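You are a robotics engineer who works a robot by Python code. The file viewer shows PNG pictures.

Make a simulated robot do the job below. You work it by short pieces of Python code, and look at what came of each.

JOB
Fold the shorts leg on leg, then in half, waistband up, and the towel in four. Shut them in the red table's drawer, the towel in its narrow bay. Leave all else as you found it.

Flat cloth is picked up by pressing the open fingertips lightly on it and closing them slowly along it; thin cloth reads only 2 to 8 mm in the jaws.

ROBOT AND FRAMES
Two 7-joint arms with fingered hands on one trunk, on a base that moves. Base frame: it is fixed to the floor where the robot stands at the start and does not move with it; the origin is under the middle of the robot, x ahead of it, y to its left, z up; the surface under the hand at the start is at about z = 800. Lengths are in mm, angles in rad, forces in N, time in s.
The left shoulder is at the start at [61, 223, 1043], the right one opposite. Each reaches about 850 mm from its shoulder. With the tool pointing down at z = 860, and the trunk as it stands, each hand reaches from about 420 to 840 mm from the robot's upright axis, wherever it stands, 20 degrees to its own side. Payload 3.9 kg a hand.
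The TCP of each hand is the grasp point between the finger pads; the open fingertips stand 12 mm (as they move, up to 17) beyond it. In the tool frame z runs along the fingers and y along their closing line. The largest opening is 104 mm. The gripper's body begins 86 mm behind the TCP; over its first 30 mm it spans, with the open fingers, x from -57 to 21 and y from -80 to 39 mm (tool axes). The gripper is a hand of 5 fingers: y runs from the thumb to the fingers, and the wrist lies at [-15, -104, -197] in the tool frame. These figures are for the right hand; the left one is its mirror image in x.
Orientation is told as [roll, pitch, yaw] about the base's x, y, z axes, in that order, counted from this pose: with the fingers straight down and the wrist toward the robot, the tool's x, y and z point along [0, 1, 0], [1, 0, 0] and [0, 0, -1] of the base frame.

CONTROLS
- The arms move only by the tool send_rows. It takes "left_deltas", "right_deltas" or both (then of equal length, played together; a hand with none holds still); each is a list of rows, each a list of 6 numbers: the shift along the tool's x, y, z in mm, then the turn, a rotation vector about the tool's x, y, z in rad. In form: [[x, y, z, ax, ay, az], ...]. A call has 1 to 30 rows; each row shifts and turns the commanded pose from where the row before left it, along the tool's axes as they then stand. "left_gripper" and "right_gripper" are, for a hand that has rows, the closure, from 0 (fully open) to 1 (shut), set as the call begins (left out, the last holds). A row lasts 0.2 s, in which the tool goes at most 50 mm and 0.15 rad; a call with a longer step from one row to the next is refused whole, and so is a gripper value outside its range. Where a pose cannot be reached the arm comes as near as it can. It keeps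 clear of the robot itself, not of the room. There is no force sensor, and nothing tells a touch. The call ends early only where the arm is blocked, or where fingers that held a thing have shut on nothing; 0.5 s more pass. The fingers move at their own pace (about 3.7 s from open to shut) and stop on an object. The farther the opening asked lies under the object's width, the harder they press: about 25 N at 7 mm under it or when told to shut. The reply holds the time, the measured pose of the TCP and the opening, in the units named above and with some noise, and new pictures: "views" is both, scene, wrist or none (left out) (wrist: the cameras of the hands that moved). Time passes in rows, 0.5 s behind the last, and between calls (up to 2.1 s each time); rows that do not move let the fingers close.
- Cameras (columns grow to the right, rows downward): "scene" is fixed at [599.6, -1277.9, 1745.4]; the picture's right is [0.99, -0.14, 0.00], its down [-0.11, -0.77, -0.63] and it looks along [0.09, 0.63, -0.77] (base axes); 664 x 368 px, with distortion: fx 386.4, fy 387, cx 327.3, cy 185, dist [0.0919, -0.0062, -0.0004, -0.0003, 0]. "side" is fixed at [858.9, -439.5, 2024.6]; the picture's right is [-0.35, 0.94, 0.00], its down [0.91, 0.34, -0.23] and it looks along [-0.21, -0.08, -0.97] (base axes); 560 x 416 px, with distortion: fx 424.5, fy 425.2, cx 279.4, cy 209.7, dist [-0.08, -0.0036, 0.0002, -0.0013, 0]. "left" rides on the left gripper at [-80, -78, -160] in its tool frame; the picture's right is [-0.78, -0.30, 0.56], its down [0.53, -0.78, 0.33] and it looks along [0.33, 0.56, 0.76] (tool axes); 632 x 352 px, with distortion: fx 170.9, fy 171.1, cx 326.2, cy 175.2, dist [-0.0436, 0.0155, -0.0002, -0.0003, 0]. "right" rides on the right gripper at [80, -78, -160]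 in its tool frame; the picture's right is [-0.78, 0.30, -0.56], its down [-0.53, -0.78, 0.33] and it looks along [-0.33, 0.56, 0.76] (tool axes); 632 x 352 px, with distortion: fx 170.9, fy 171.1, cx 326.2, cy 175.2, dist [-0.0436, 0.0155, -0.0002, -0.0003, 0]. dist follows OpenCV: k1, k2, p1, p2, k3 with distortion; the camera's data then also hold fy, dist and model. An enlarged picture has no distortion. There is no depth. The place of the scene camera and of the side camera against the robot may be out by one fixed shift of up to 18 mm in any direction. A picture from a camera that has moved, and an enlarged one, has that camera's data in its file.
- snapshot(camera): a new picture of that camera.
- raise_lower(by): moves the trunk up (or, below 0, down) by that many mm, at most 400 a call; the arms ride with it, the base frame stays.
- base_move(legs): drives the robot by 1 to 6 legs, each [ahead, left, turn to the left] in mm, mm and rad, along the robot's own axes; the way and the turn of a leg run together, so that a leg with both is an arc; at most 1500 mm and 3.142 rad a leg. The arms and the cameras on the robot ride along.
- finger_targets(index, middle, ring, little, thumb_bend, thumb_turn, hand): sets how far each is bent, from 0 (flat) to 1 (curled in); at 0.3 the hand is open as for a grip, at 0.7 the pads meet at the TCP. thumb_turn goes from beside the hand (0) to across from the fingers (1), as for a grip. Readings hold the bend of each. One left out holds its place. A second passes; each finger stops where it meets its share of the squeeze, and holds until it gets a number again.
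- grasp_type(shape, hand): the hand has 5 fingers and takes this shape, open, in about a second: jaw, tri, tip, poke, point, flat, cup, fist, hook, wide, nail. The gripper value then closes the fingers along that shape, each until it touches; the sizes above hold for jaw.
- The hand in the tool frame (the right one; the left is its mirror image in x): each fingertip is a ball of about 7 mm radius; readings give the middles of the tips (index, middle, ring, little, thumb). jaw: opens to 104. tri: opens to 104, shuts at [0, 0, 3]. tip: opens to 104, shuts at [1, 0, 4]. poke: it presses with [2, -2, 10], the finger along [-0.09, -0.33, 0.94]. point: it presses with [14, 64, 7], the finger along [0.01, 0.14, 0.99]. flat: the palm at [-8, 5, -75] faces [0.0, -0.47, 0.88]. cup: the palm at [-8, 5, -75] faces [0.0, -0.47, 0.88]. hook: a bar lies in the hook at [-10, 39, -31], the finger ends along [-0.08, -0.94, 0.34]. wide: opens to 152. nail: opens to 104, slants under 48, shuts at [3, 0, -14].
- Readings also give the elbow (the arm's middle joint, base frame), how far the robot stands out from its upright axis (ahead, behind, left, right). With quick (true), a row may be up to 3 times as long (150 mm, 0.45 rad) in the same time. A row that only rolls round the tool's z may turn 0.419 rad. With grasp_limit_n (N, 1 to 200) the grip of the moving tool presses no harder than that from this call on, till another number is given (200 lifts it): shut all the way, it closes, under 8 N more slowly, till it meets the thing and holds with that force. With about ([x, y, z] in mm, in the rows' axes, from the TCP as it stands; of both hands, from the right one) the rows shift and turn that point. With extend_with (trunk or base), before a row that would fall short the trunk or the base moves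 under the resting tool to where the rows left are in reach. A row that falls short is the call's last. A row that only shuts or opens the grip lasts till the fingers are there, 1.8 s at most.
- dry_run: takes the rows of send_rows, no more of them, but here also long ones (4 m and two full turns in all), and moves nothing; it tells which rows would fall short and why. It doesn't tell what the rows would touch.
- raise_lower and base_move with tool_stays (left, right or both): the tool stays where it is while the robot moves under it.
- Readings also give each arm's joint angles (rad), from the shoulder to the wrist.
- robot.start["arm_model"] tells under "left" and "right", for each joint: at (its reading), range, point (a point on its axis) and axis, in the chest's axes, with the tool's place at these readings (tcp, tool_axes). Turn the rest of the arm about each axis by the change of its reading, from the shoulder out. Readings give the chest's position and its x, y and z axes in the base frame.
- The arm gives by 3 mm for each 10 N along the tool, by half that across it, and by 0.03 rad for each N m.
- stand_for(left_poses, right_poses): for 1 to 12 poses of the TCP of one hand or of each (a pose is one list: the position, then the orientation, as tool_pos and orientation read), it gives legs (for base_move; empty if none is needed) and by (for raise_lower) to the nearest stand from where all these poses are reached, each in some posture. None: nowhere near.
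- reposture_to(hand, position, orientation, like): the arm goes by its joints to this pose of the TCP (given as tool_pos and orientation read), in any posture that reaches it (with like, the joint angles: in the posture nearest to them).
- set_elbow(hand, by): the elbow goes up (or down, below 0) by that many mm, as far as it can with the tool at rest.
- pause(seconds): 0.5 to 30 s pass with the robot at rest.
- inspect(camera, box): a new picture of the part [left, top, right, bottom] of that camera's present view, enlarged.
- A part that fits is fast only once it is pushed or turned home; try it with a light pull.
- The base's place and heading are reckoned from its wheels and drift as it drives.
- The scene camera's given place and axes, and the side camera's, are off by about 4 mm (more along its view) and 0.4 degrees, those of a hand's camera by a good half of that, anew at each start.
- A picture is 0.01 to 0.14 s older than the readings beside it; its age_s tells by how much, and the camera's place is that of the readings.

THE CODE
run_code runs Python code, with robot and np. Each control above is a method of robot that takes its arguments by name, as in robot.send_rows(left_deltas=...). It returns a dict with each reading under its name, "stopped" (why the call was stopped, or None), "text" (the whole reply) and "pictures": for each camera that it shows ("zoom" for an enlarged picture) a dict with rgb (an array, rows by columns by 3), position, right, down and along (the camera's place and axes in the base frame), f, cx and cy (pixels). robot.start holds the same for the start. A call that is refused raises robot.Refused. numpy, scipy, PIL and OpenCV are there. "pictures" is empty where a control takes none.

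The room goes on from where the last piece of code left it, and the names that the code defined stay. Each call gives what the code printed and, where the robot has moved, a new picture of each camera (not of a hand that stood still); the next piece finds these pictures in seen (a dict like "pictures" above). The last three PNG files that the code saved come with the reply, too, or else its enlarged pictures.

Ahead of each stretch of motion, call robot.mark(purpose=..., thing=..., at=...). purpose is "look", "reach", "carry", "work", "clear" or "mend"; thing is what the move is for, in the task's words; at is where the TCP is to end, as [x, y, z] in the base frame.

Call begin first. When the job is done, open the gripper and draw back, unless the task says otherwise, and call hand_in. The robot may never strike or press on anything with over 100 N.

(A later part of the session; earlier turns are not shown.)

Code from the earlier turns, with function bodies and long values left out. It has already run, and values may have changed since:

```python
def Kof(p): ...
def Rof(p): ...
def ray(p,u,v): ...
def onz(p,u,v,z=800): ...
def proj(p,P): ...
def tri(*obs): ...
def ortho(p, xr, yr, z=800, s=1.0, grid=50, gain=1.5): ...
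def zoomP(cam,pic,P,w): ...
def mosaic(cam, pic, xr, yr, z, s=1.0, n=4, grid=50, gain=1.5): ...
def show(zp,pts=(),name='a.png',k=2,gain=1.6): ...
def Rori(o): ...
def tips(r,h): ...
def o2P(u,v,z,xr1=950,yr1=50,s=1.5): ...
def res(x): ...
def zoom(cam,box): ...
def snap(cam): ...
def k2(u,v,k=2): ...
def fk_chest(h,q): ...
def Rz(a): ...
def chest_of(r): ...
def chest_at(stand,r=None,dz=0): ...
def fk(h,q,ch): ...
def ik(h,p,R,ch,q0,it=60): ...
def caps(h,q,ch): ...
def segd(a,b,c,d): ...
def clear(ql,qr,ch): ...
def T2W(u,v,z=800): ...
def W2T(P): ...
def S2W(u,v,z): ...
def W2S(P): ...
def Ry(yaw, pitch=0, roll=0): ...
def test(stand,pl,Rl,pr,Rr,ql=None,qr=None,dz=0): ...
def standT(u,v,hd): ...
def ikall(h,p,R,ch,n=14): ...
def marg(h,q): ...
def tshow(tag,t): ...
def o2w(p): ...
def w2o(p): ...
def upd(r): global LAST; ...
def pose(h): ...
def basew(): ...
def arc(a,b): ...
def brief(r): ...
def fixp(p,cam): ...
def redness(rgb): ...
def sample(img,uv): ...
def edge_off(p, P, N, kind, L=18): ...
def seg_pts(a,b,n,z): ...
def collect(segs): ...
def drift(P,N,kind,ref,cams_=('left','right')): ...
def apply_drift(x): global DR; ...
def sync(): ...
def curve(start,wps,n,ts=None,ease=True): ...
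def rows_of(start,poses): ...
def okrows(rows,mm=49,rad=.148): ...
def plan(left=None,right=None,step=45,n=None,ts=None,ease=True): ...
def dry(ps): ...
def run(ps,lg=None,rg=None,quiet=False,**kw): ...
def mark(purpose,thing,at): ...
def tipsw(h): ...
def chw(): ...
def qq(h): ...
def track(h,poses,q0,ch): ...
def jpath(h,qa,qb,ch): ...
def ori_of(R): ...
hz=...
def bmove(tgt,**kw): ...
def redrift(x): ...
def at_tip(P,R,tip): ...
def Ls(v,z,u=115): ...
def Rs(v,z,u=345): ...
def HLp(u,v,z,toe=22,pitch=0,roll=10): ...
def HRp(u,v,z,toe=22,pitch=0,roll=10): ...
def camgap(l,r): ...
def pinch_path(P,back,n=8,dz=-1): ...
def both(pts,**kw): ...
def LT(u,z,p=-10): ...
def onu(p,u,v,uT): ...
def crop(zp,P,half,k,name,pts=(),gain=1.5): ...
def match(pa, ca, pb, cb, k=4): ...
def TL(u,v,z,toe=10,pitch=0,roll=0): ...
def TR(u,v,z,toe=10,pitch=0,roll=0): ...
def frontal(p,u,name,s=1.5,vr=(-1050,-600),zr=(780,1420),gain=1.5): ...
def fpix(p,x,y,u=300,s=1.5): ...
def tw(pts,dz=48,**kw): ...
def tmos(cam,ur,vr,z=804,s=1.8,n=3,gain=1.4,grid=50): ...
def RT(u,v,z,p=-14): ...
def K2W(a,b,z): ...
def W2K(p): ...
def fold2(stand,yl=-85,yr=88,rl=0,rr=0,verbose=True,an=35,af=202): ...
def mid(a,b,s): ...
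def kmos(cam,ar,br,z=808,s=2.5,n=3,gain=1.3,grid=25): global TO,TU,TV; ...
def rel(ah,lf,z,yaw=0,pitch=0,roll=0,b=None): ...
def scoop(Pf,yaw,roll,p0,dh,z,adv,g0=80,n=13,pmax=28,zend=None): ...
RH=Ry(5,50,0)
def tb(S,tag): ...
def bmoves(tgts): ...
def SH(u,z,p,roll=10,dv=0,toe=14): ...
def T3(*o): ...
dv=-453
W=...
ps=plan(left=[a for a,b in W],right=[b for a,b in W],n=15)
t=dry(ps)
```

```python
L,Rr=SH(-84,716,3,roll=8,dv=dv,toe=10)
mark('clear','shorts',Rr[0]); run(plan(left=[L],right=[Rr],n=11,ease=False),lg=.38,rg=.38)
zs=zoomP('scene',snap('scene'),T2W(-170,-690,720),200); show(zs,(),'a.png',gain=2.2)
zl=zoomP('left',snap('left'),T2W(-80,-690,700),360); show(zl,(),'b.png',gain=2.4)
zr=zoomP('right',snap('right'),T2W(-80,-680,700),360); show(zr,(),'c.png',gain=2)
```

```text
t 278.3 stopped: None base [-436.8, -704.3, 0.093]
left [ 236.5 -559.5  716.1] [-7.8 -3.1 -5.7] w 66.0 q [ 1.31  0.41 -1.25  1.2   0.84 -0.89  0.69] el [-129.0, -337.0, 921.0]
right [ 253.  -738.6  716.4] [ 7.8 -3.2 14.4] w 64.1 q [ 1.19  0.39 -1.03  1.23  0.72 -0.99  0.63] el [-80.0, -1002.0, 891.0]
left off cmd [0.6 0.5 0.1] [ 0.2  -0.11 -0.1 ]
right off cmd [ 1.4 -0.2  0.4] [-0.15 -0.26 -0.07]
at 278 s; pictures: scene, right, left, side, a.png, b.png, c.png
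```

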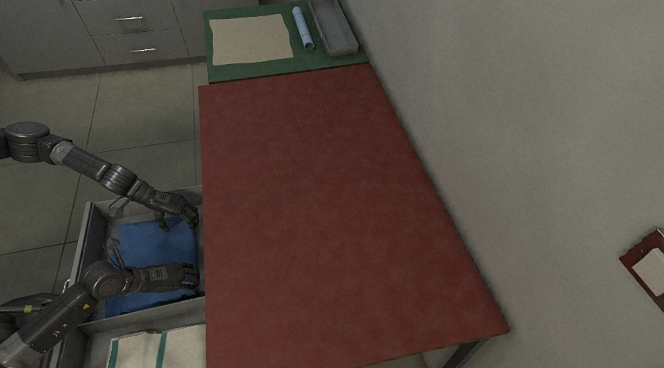

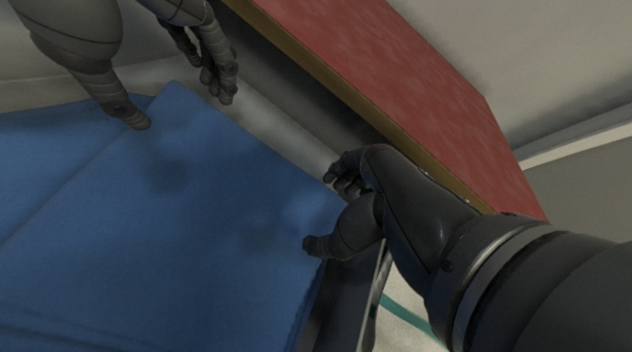

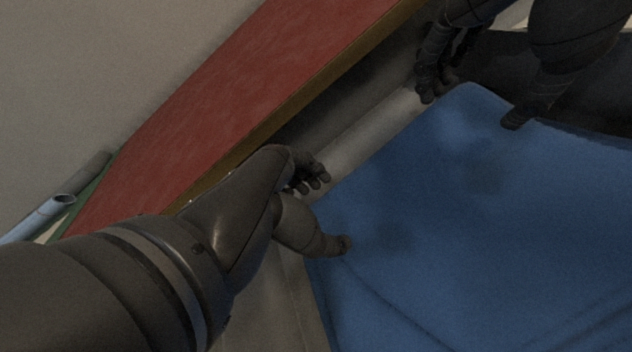

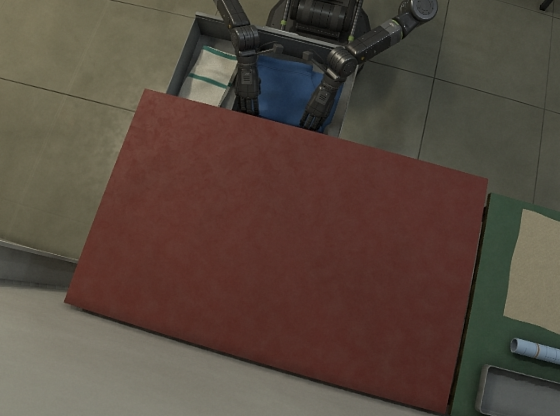

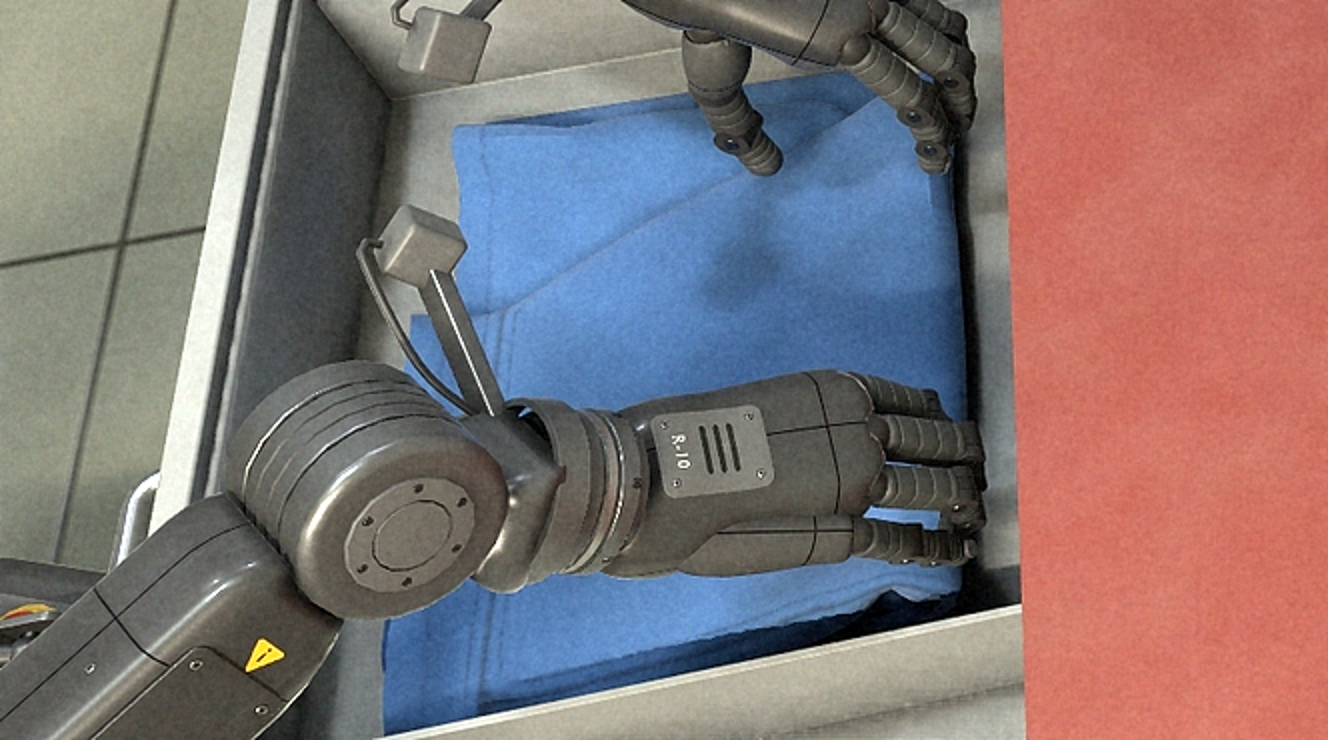

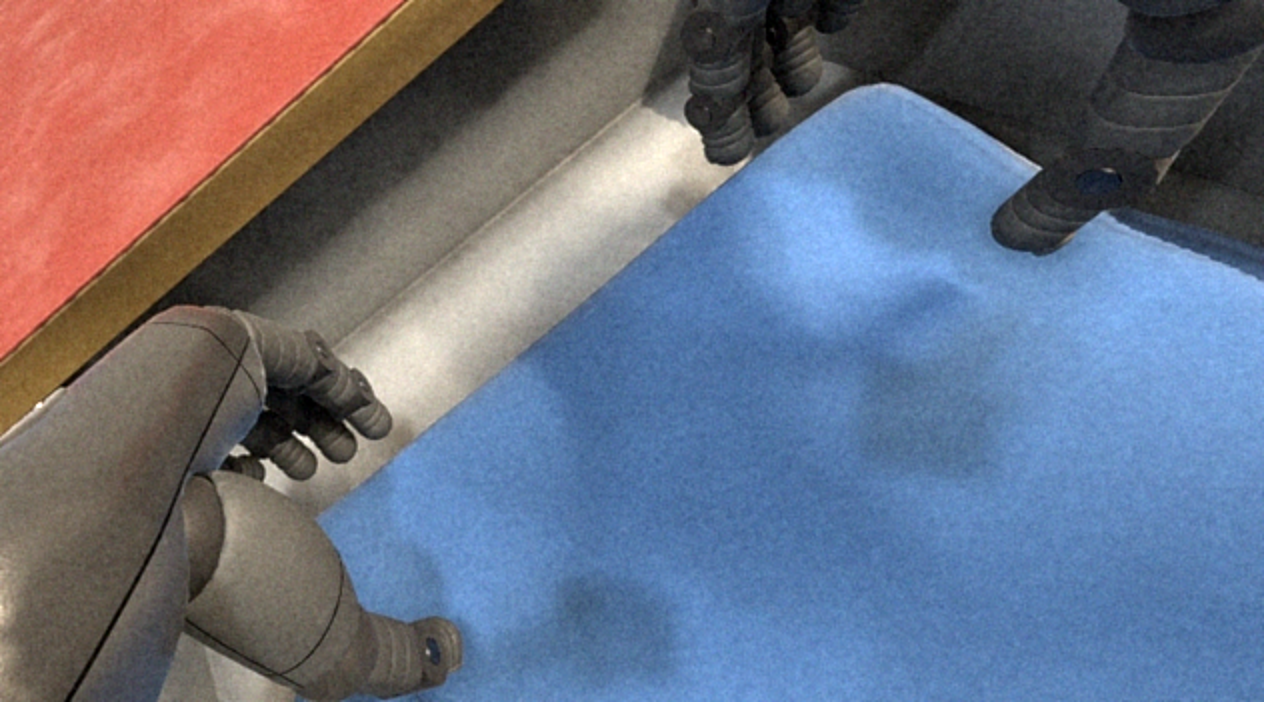

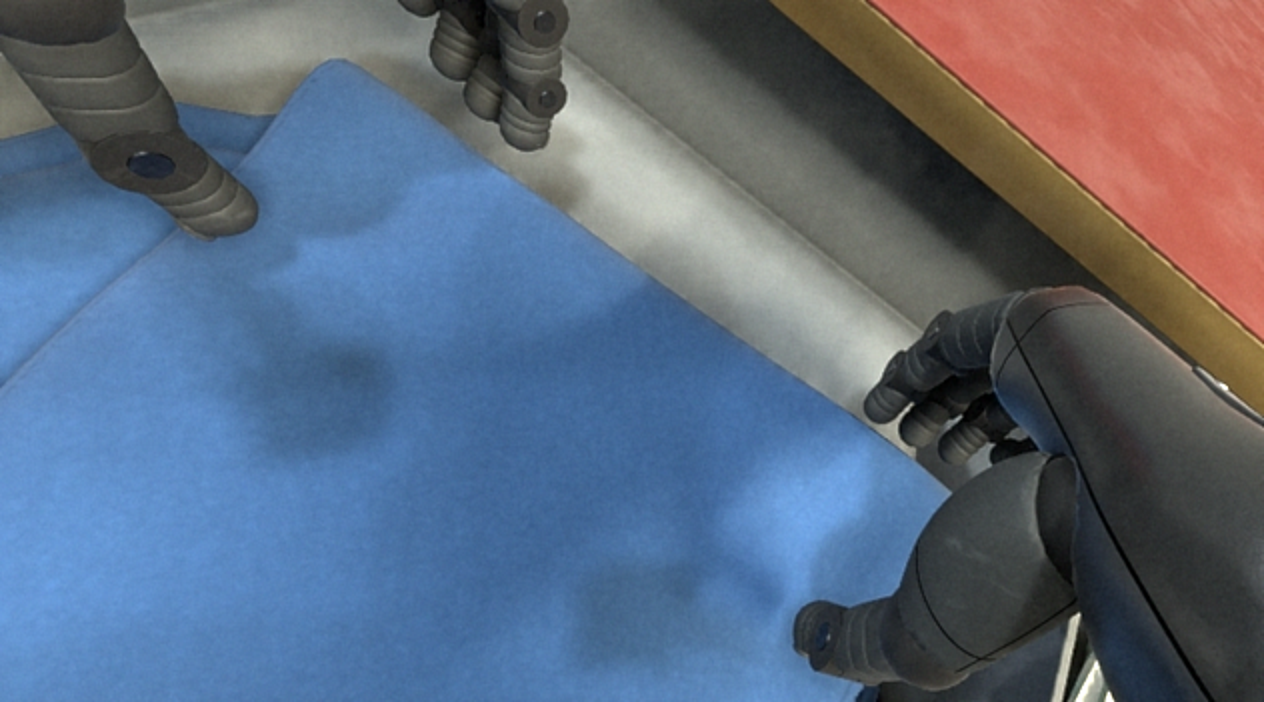

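```python
a,b=SH(-94,752,5,roll=8,dv=dv,toe=10); a2,b2=SH(-150,835,12,roll=6,dv=dv,toe=10)
Lr=rel(500,235,935,-15,15); Rh=(T2W(-305,-785,850),Ry(12,26,0))
ps=plan(left=[a,a2,Lr],right=[b,b2,Rh],ts=[.16,.5,1],n=11); t=dry(ps); print([int(camgap(a,b)) for a,b in zip(ps['left'],ps['right'])])
if 'every row' in t:
    mark('clear','shorts',Rh[0]); run(ps,lg=.38,rg=.68)
    tmos('side',(-380,20),(-1100,-440),z=695,s=1.8,gain=1.7).save('a.png')
    zl=zoomP('left',snap('left'),T2W(-150,-720,690),330); show(zl,(),'b.png',gain=2.2)
    zs=zoomP('scene',snap('scene'),T2W(-170,-720,700),260); show(zs,(),'c.png',gain=2)
```

```text
12 rows: every row is in reach
left fingertips at the last pose, as now bent (base frame): [[78.0, -436.0, 942.0], [80.0, -419.0, 941.0], [82.0, -404.0, 945.0], [83.0, -387.0, 957.0], [2.0, -417.0, 922.0]]
right fingertips at the last pose, as now bent (base frame): [[68.0, -752.0, 864.0], [71.0, -769.0, 864.0], [74.0, -785.0, 868.0], [72.0, -801.0, 879.0], [-1.0, -772.0, 830.0]]
[98, 98, 98, 96, 95, 94, 101, 126, 160, 196, 230, 258]
t 282.0 stopped: None base [-436.8, -704.3, 0.093]
left [  37.1 -429.8  935.3] [ -0.2 -14.9  -9.5] w 66.2 q [ 1.45  1.22 -1.02  2.25  1.03 -1.17  0.8 ] el [-300.0, -164.0, 1017.0]
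right [  33.5 -772.4  850.6] [  0.  -25.9  11.3] w 33.6 q [ 1.02  0.71 -1.09  2.47  0.1  -1.63  1.18] el [-140.0, -1101.0, 879.0]
left off cmd [0.6 0.9 0.3] [-0.2   0.14  0.1 ]
right off cmd [ 0.9 -0.9  0.6] [-0.02  0.1  -0.15]
at 282 s; pictures: scene, right, left, side, a.png, b.png, c.png
```

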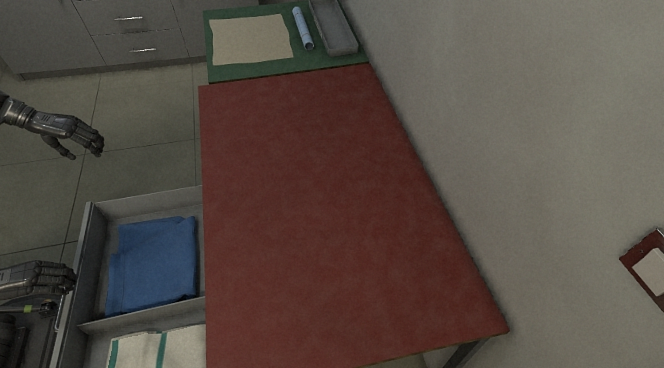

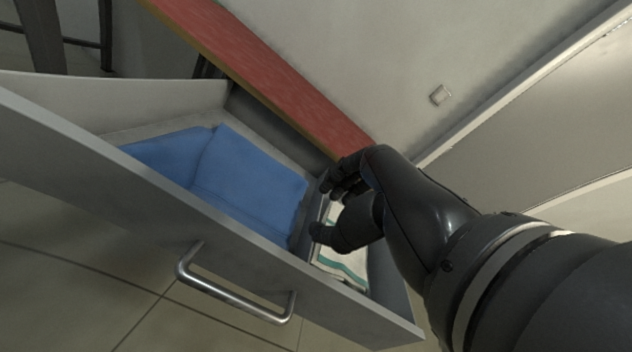

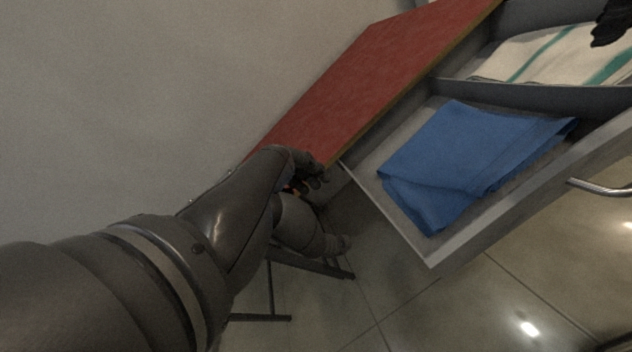

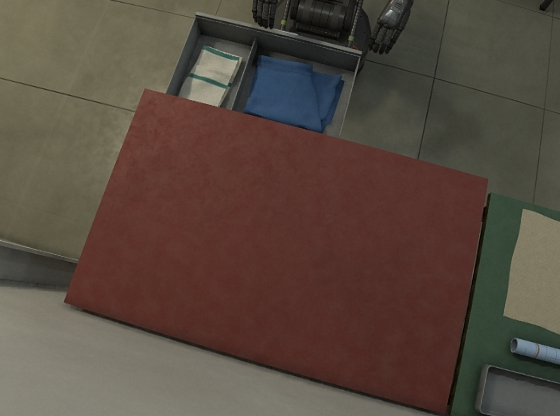

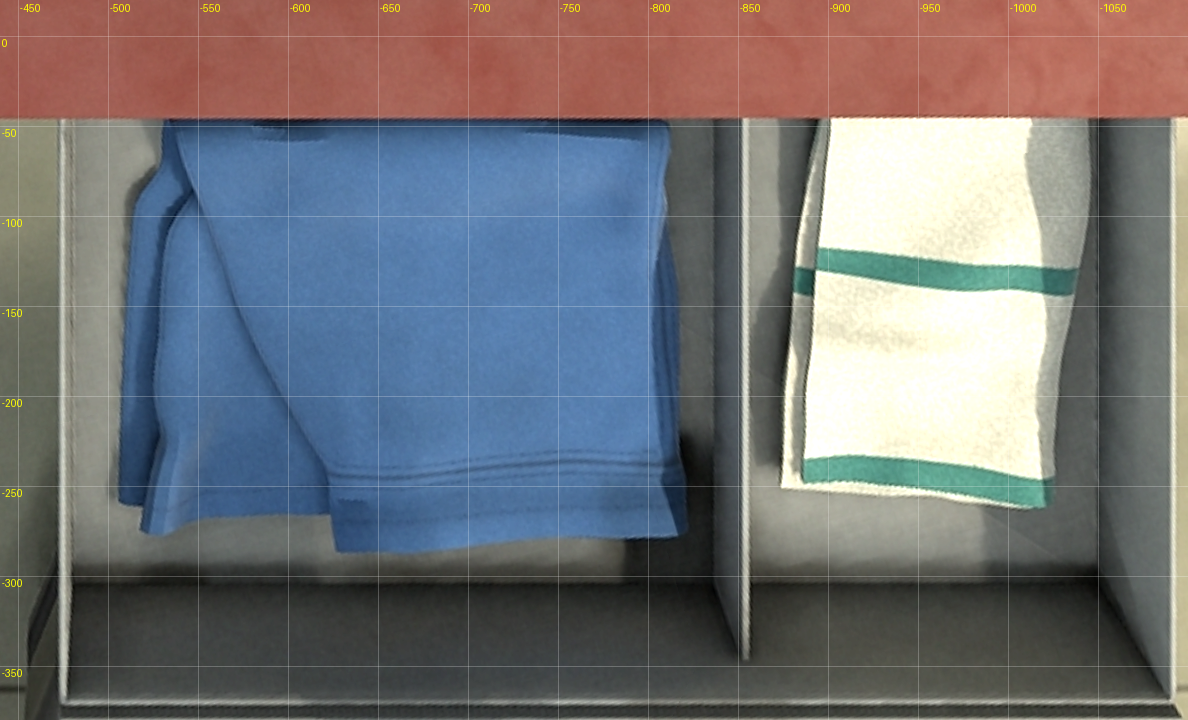

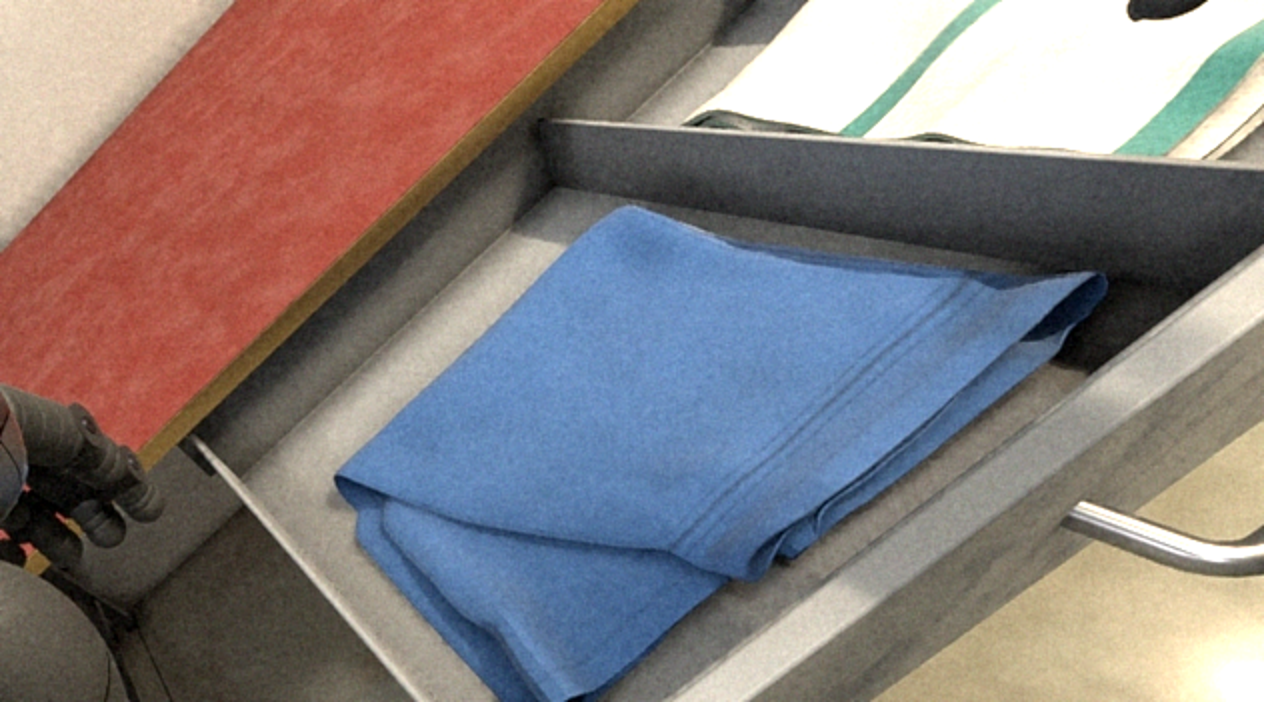

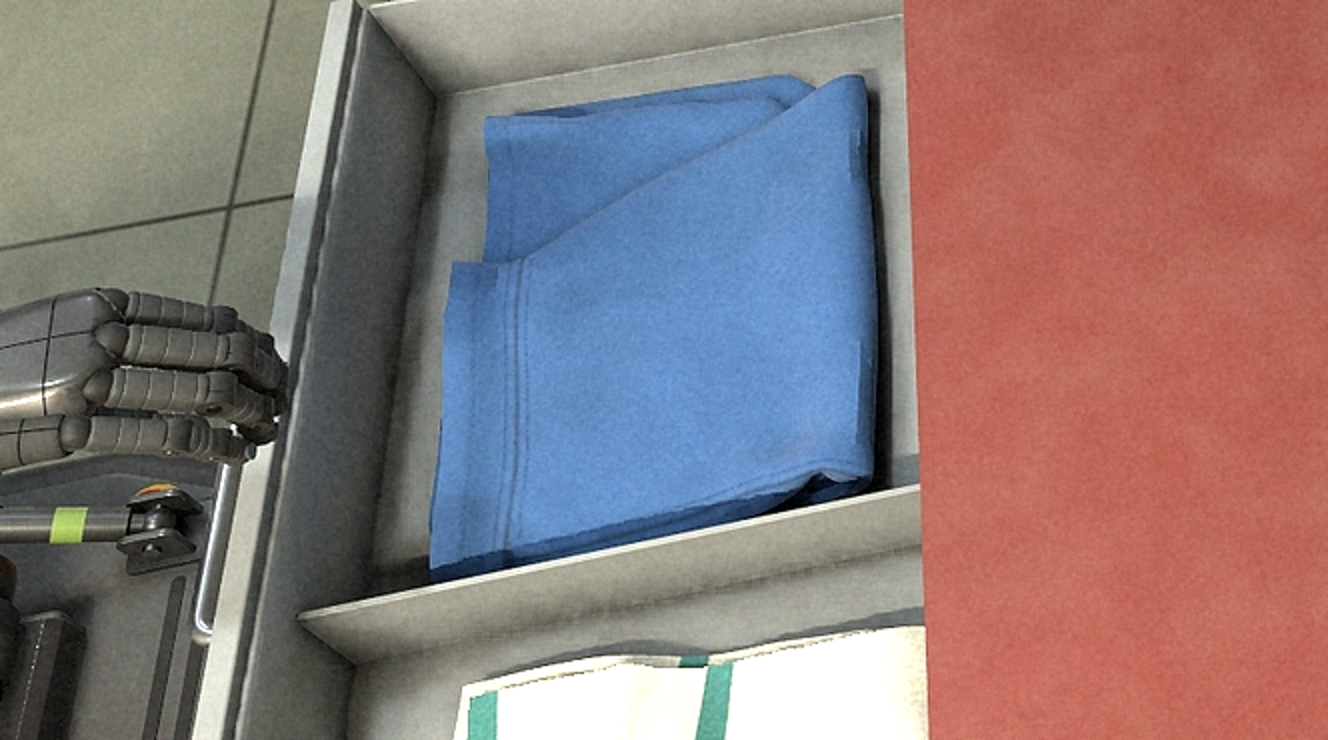

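```python
zl=zoomP('left',snap('left'),T2W(-250,-550,690),120); show(zl,(),'a.png',gain=2.8)
zd=zoomP('side',snap('side'),T2W(-230,-570,690),94); show(zd,(),'b.png',gain=2.2)
HP=[T2W(-366.5,v,722) for v in(-701,-735,-769,-803,-837)]
zr=zoomP('right',snap('right'),HP[2],200); show(zr,HP,'c.png',gain=2)
```

```text
at 282 s; pictures: a.png, b.png, c.png
```

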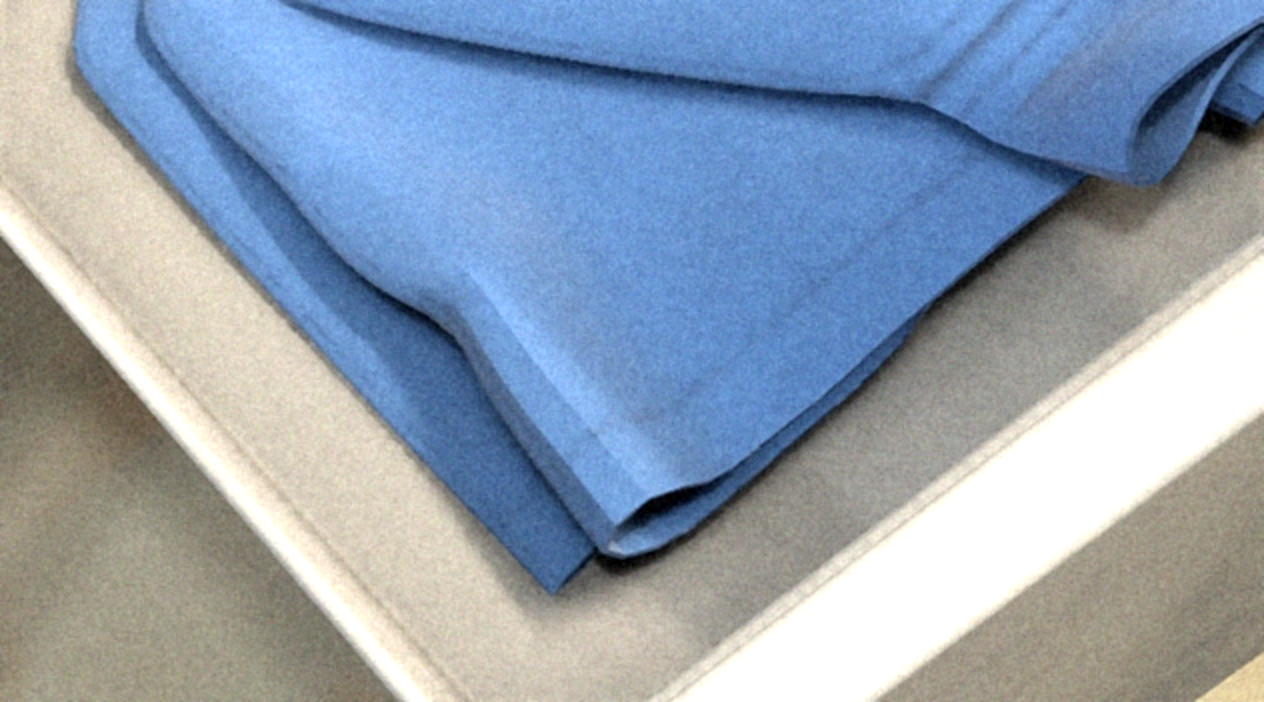

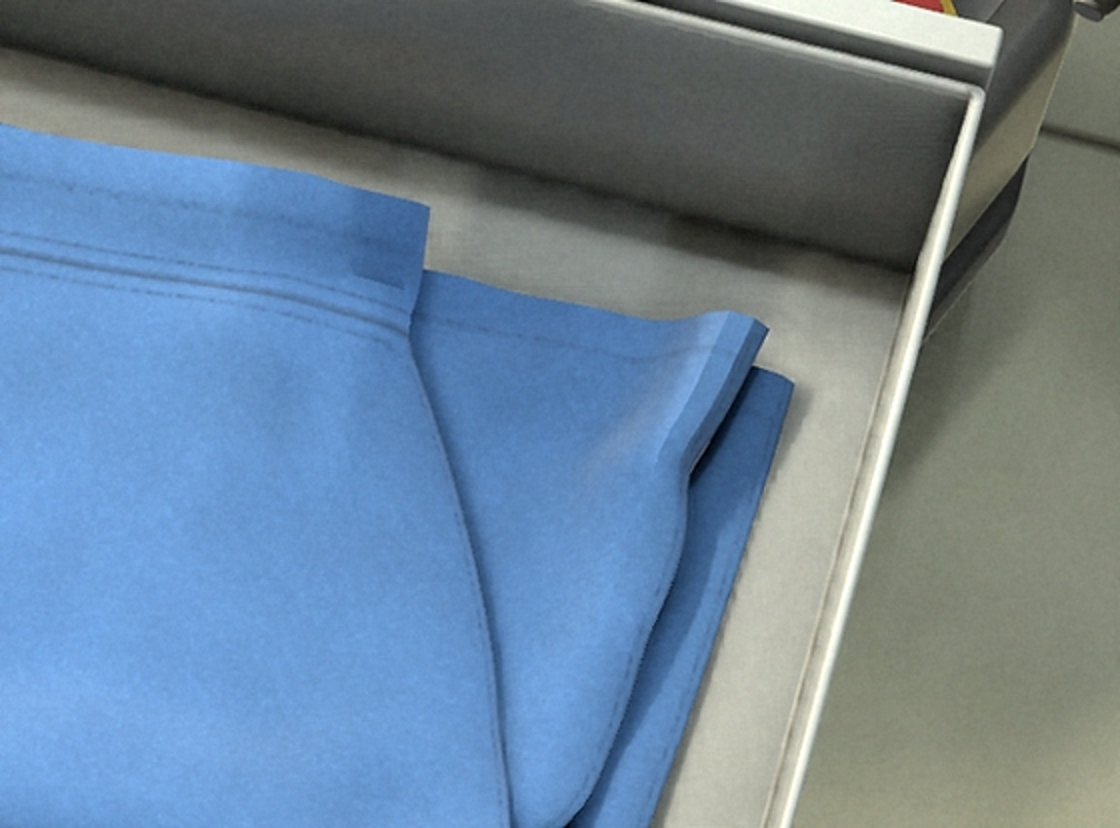

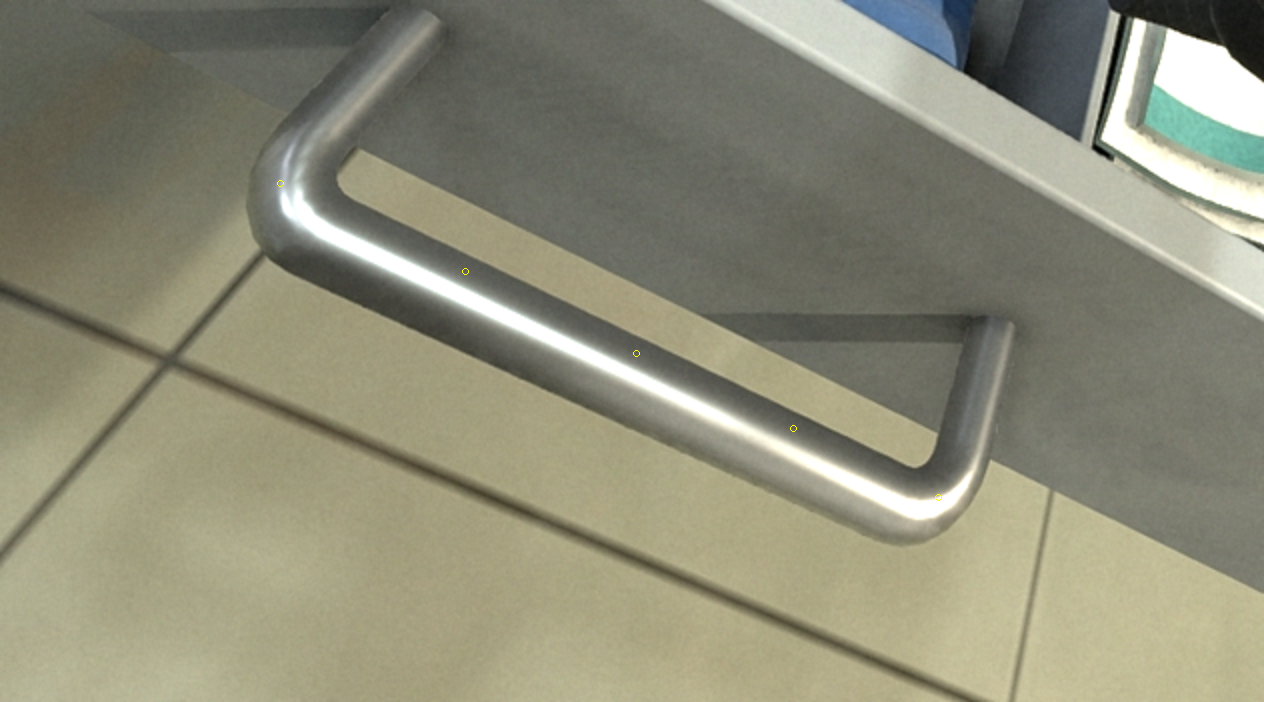

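```python
G=(T2W(-368.5,-752,719.5),RH)
RW=[(T2W(-385,-755,797),Ry(5,40,0)),(G[0]-RH[:,2]*30,RH),G]
ps=plan(right=RW,n=10); t=dry(ps)
if 'every row' in t:
    mark('reach','drawer handle',G[0]); r=run(ps,rg=.70)
    if not r['stopped']:
        mark('work','drawer handle',G[0]); r=run({'right':[G]*5},rg=1)
        print(r['right_bend'],[W2T(p).round(1) for p in tipsw('right')])
        zr=hz('right',160,'a.png',gain=2.4)
```

```text
10 rows: right hand would fall short: row 2, 3, 4 (row 2: joint 4 at its end (1 is at the shoulder); short by 17.0 mm and 0.035 rad; another posture of the arm reaches the last pose; with extend_with the robot looks for a place from which the rows are in reach)
right fingertips at the last pose, as now bent (base frame): [[-14.0, -730.0, 735.0], [-14.0, -747.0, 734.0], [-15.0, -763.0, 738.0], [-22.0, -779.0, 747.0], [-45.0, -740.0, 699.0]]
at 282 s; pictures: scene, side
```

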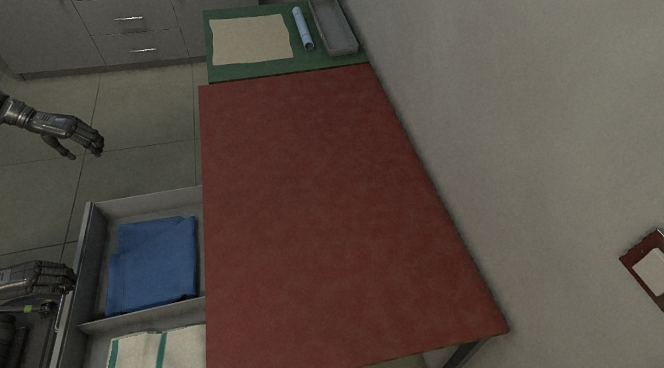

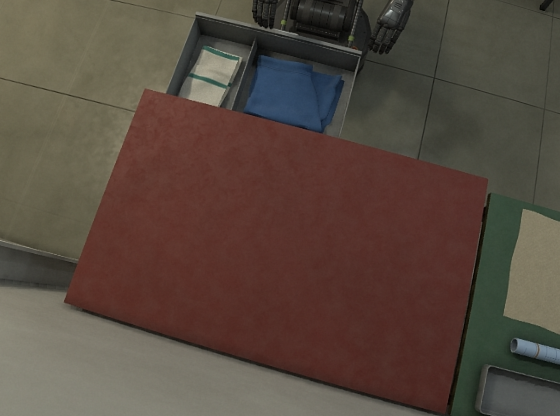

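```python
RW=[(T2W(-335,-748,812),Ry(3,32,0)),(T2W(-384,-738,775),Ry(0,42,0)),(G[0]-RH[:,2]*28,RH),G]
ps=plan(right=RW,n=10); t=dry(ps)
if 'every row' in t:
    mark('reach','drawer handle',G[0]); r=run(ps,rg=.70)
    if not r['stopped']:
        mark('work','drawer handle',G[0]); r=run({'right':[G]*5},rg=1)
        print(r['right_bend'],[W2T(p).round(1) for p in tipsw('right')])
        zr=hz('right',160,'a.png',gain=2.4)
```

```text
10 rows: every row is in reach
right fingertips at the last pose, as now bent (base frame): [[-15.0, -730.0, 735.0], [-14.0, -747.0, 734.0], [-15.0, -763.0, 738.0], [-22.0, -779.0, 747.0], [-46.0, -740.0, 699.0]]
t 284.4 stopped: None base [-436.8, -704.3, 0.093]
left [  36.5 -429.9  935.3] [ -0.2 -14.9  -9.5] w 66.2 q [ 1.45  1.21 -1.02  2.25  1.03 -1.17  0.8 ] el [-300.0, -164.0, 1017.0]
right [ -32.3 -744.9  719.5] [ -0.3 -50.2   4.8] w 32.2 q [ 0.54  0.58 -1.52  2.15 -1.13 -1.54  1.55] el [-241.0, -1073.0, 780.0]
right off cmd [ 1.3 -0.6  0. ] [-0.17 -0.21  0.16]
t 286.7 stopped: None base [-436.7, -704.3, 0.093]
left [  37.  -429.6  935.1] [ -0.2 -14.9  -9.5] w 66.2 q [ 1.45  1.21 -1.02  2.25  1.03 -1.17  0.8 ] el [-300.0, -164.0, 1017.0]
right [ -31.1 -744.9  718.2] [ -1.3 -50.    5.7] w 5.5 q [ 0.54  0.58 -1.52  2.15 -1.13 -1.54  1.54] el [-241.0, -1073.0, 780.0]
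right off cmd [ 2.5 -0.6 -1.3] [-0.84 -0.1   0.23]
[0.7, 0.69, 0.68, 0.7, 0.67, 1.0] [array([-358.8, -748.5,  722.5]), array([-357.7, -762.6,  723.7]), array([-358.8, -781. ,  727. ]), array([-370.6, -796.2,  732.1]), array([-370.3, -753.2,  710.1])]
at 287 s; pictures: scene, right, side, a.png
```

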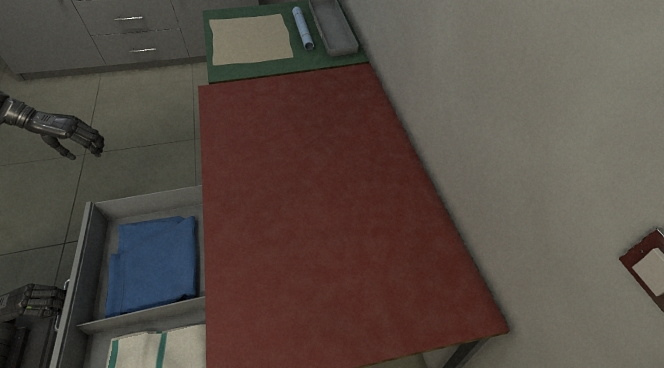

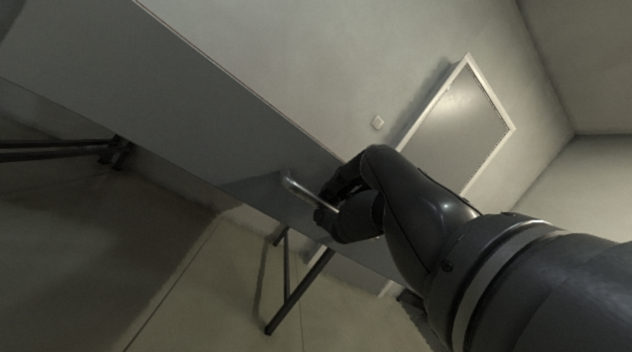

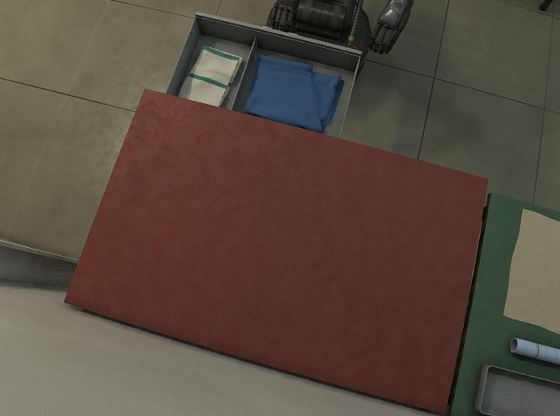

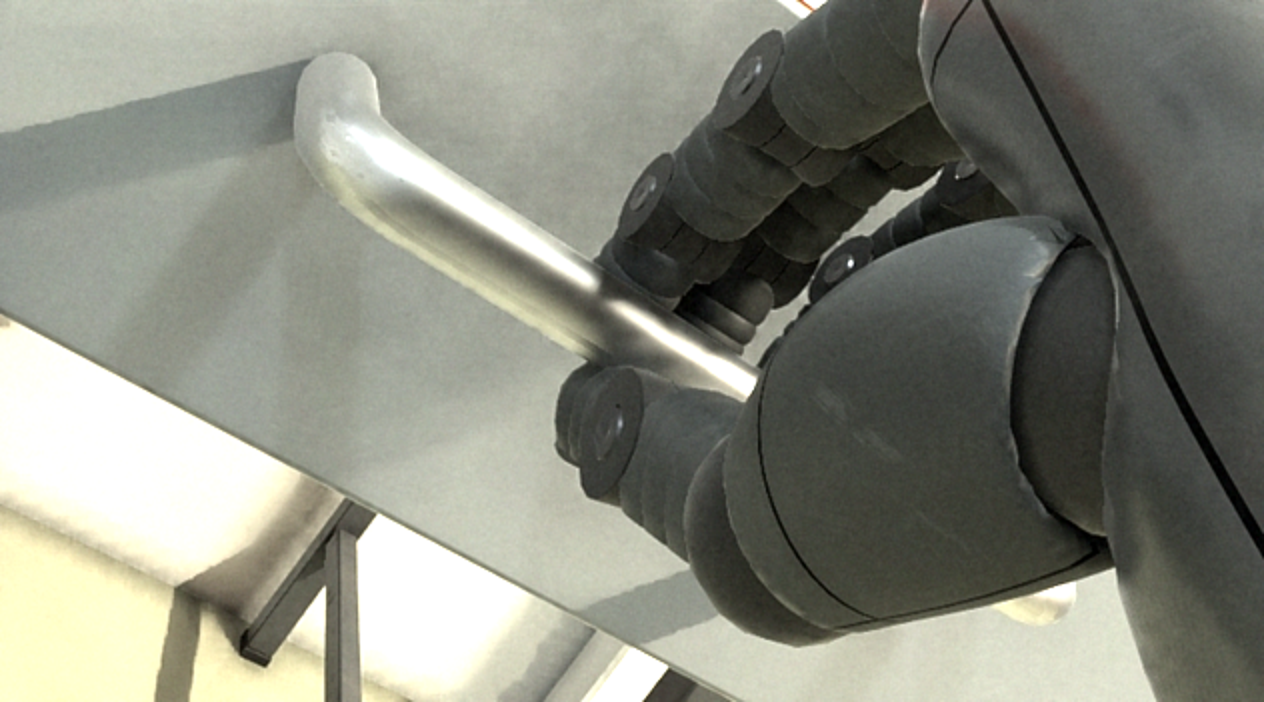

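```python
E=(T2W(-368.5+328,-752,719.5),RH)
ps=plan(right=[E],n=19); t=dry(ps)
if 'every row' in t:
    mark('work','drawer',E[0]); r=run(ps)
    print(r['right_width'],W2T(pose('right')[0]),[W2T(p).round(1) for p in tipsw('right')])
    tmos('scene',(-110,40),(-900,-440),z=775,s=2.6,gain=1.8,grid=20).save('a.png')
    tmos('side',(-110,40),(-900,-440),z=775,s=2.6,gain=1.8,grid=20).save('b.png')
    zr=hz('right',200,'c.png',gain=2.4)
```

```text
19 rows: every row is in reach
right fingertips at the last pose, as now bent (base frame): [[302.0, -708.0, 724.0], [303.0, -722.0, 725.0], [304.0, -740.0, 728.0], [293.0, -756.0, 733.0], [290.0, -713.0, 712.0]]
t 291.0 stopped: None base [-436.8, -704.3, 0.093]
left [  36.7 -429.7  935.2] [ -0.2 -14.9  -9.5] w 66.2 q [ 1.45  1.22 -1.02  2.25  1.03 -1.18  0.8 ] el [-300.0, -164.0, 1017.0]
right [ 286.5 -715.5  710. ] [ -0.4 -50.1   4.9] w 2.9 q [ 1.    0.3  -1.28  1.19 -0.79 -0.88  1.8 ] el [-113.0, -974.0, 834.0]
right off cmd [-6.7  0.2 -9.5] [-0.25 -0.1   0.18]
2.9 [ -47.12 -751.2   710.  ] [array([ -46.3, -745.3,  709.8]), array([ -49.3, -762.4,  708.3]), array([ -45.7, -778.4,  714. ]), array([ -54.5, -792.4,  721.4]), array([ -51.8, -752.3,  702.3])]
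at 291 s; pictures: scene, right, side, a.png, b.png, c.png
```

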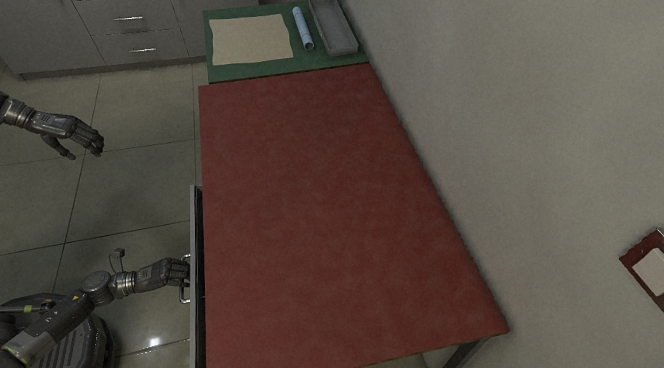

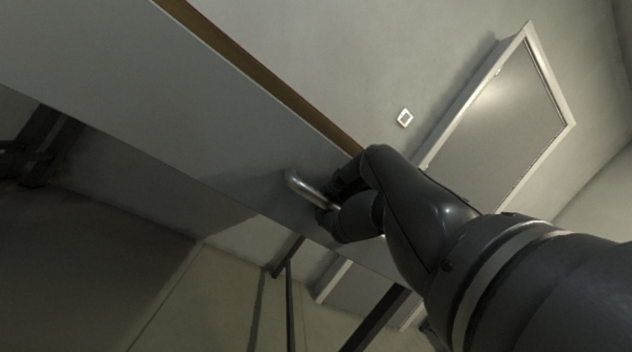

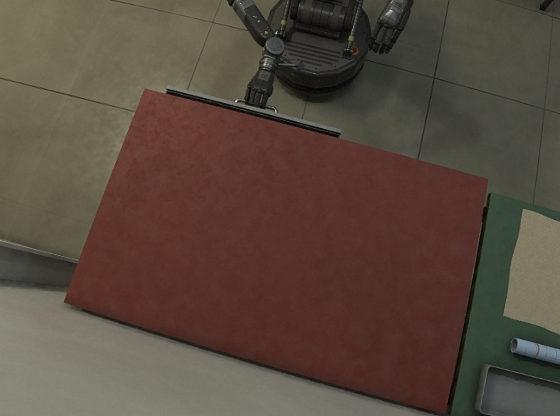

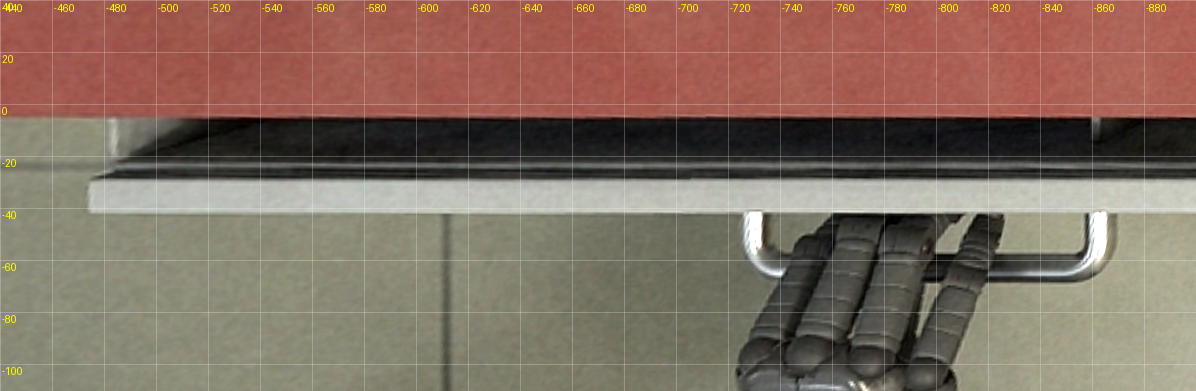

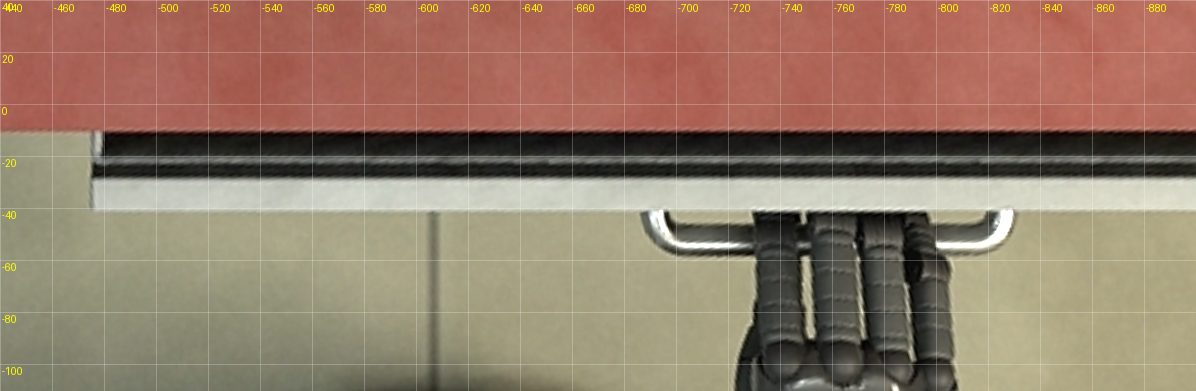

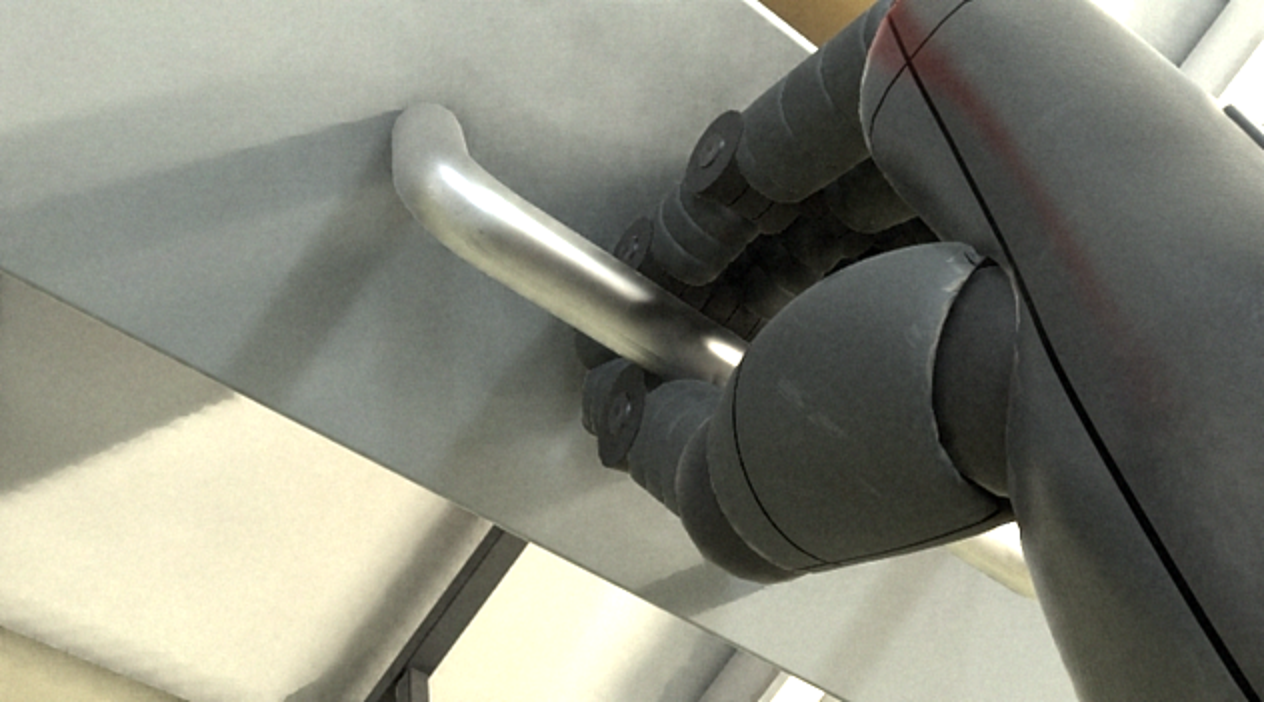

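```python
mark('work','drawer',T2W(-4,-751,711))
r=run(plan(right=[(T2W(-28,-751.5,711.5),RH),(T2W(1,-751.5,711),RH)],n=6))
print(r['right_width'],W2T(pose('right')[0]))
tmos('scene',(-110,40),(-900,-440),z=775,s=2.6,gain=1.8,grid=20).save('a.png')
zr=hz('right',260,'c.png',gain=2.4)
```

```text
t 292.6 stopped: None base [-436.8, -704.3, 0.093]
left [  36.2 -429.9  935.3] [ -0.2 -15.   -9.5] w 66.2 q [ 1.45  1.21 -1.02  2.25  1.03 -1.18  0.8 ] el [-300.0, -164.0, 1017.0]
right [ 328.2 -711.3  706.6] [ -0.4 -50.4   4.7] w 0.0 q [ 1.08  0.19 -1.29  0.93 -0.85 -0.77  1.93] el [-96.0, -939.0, 848.0]
right off cmd [-6.3  0.2 -4.4] [-0.22 -0.44 -0.05]
0.0 [  -5.26 -750.74  706.6 ]
at 293 s; pictures: scene, right, side, a.png, c.png
```

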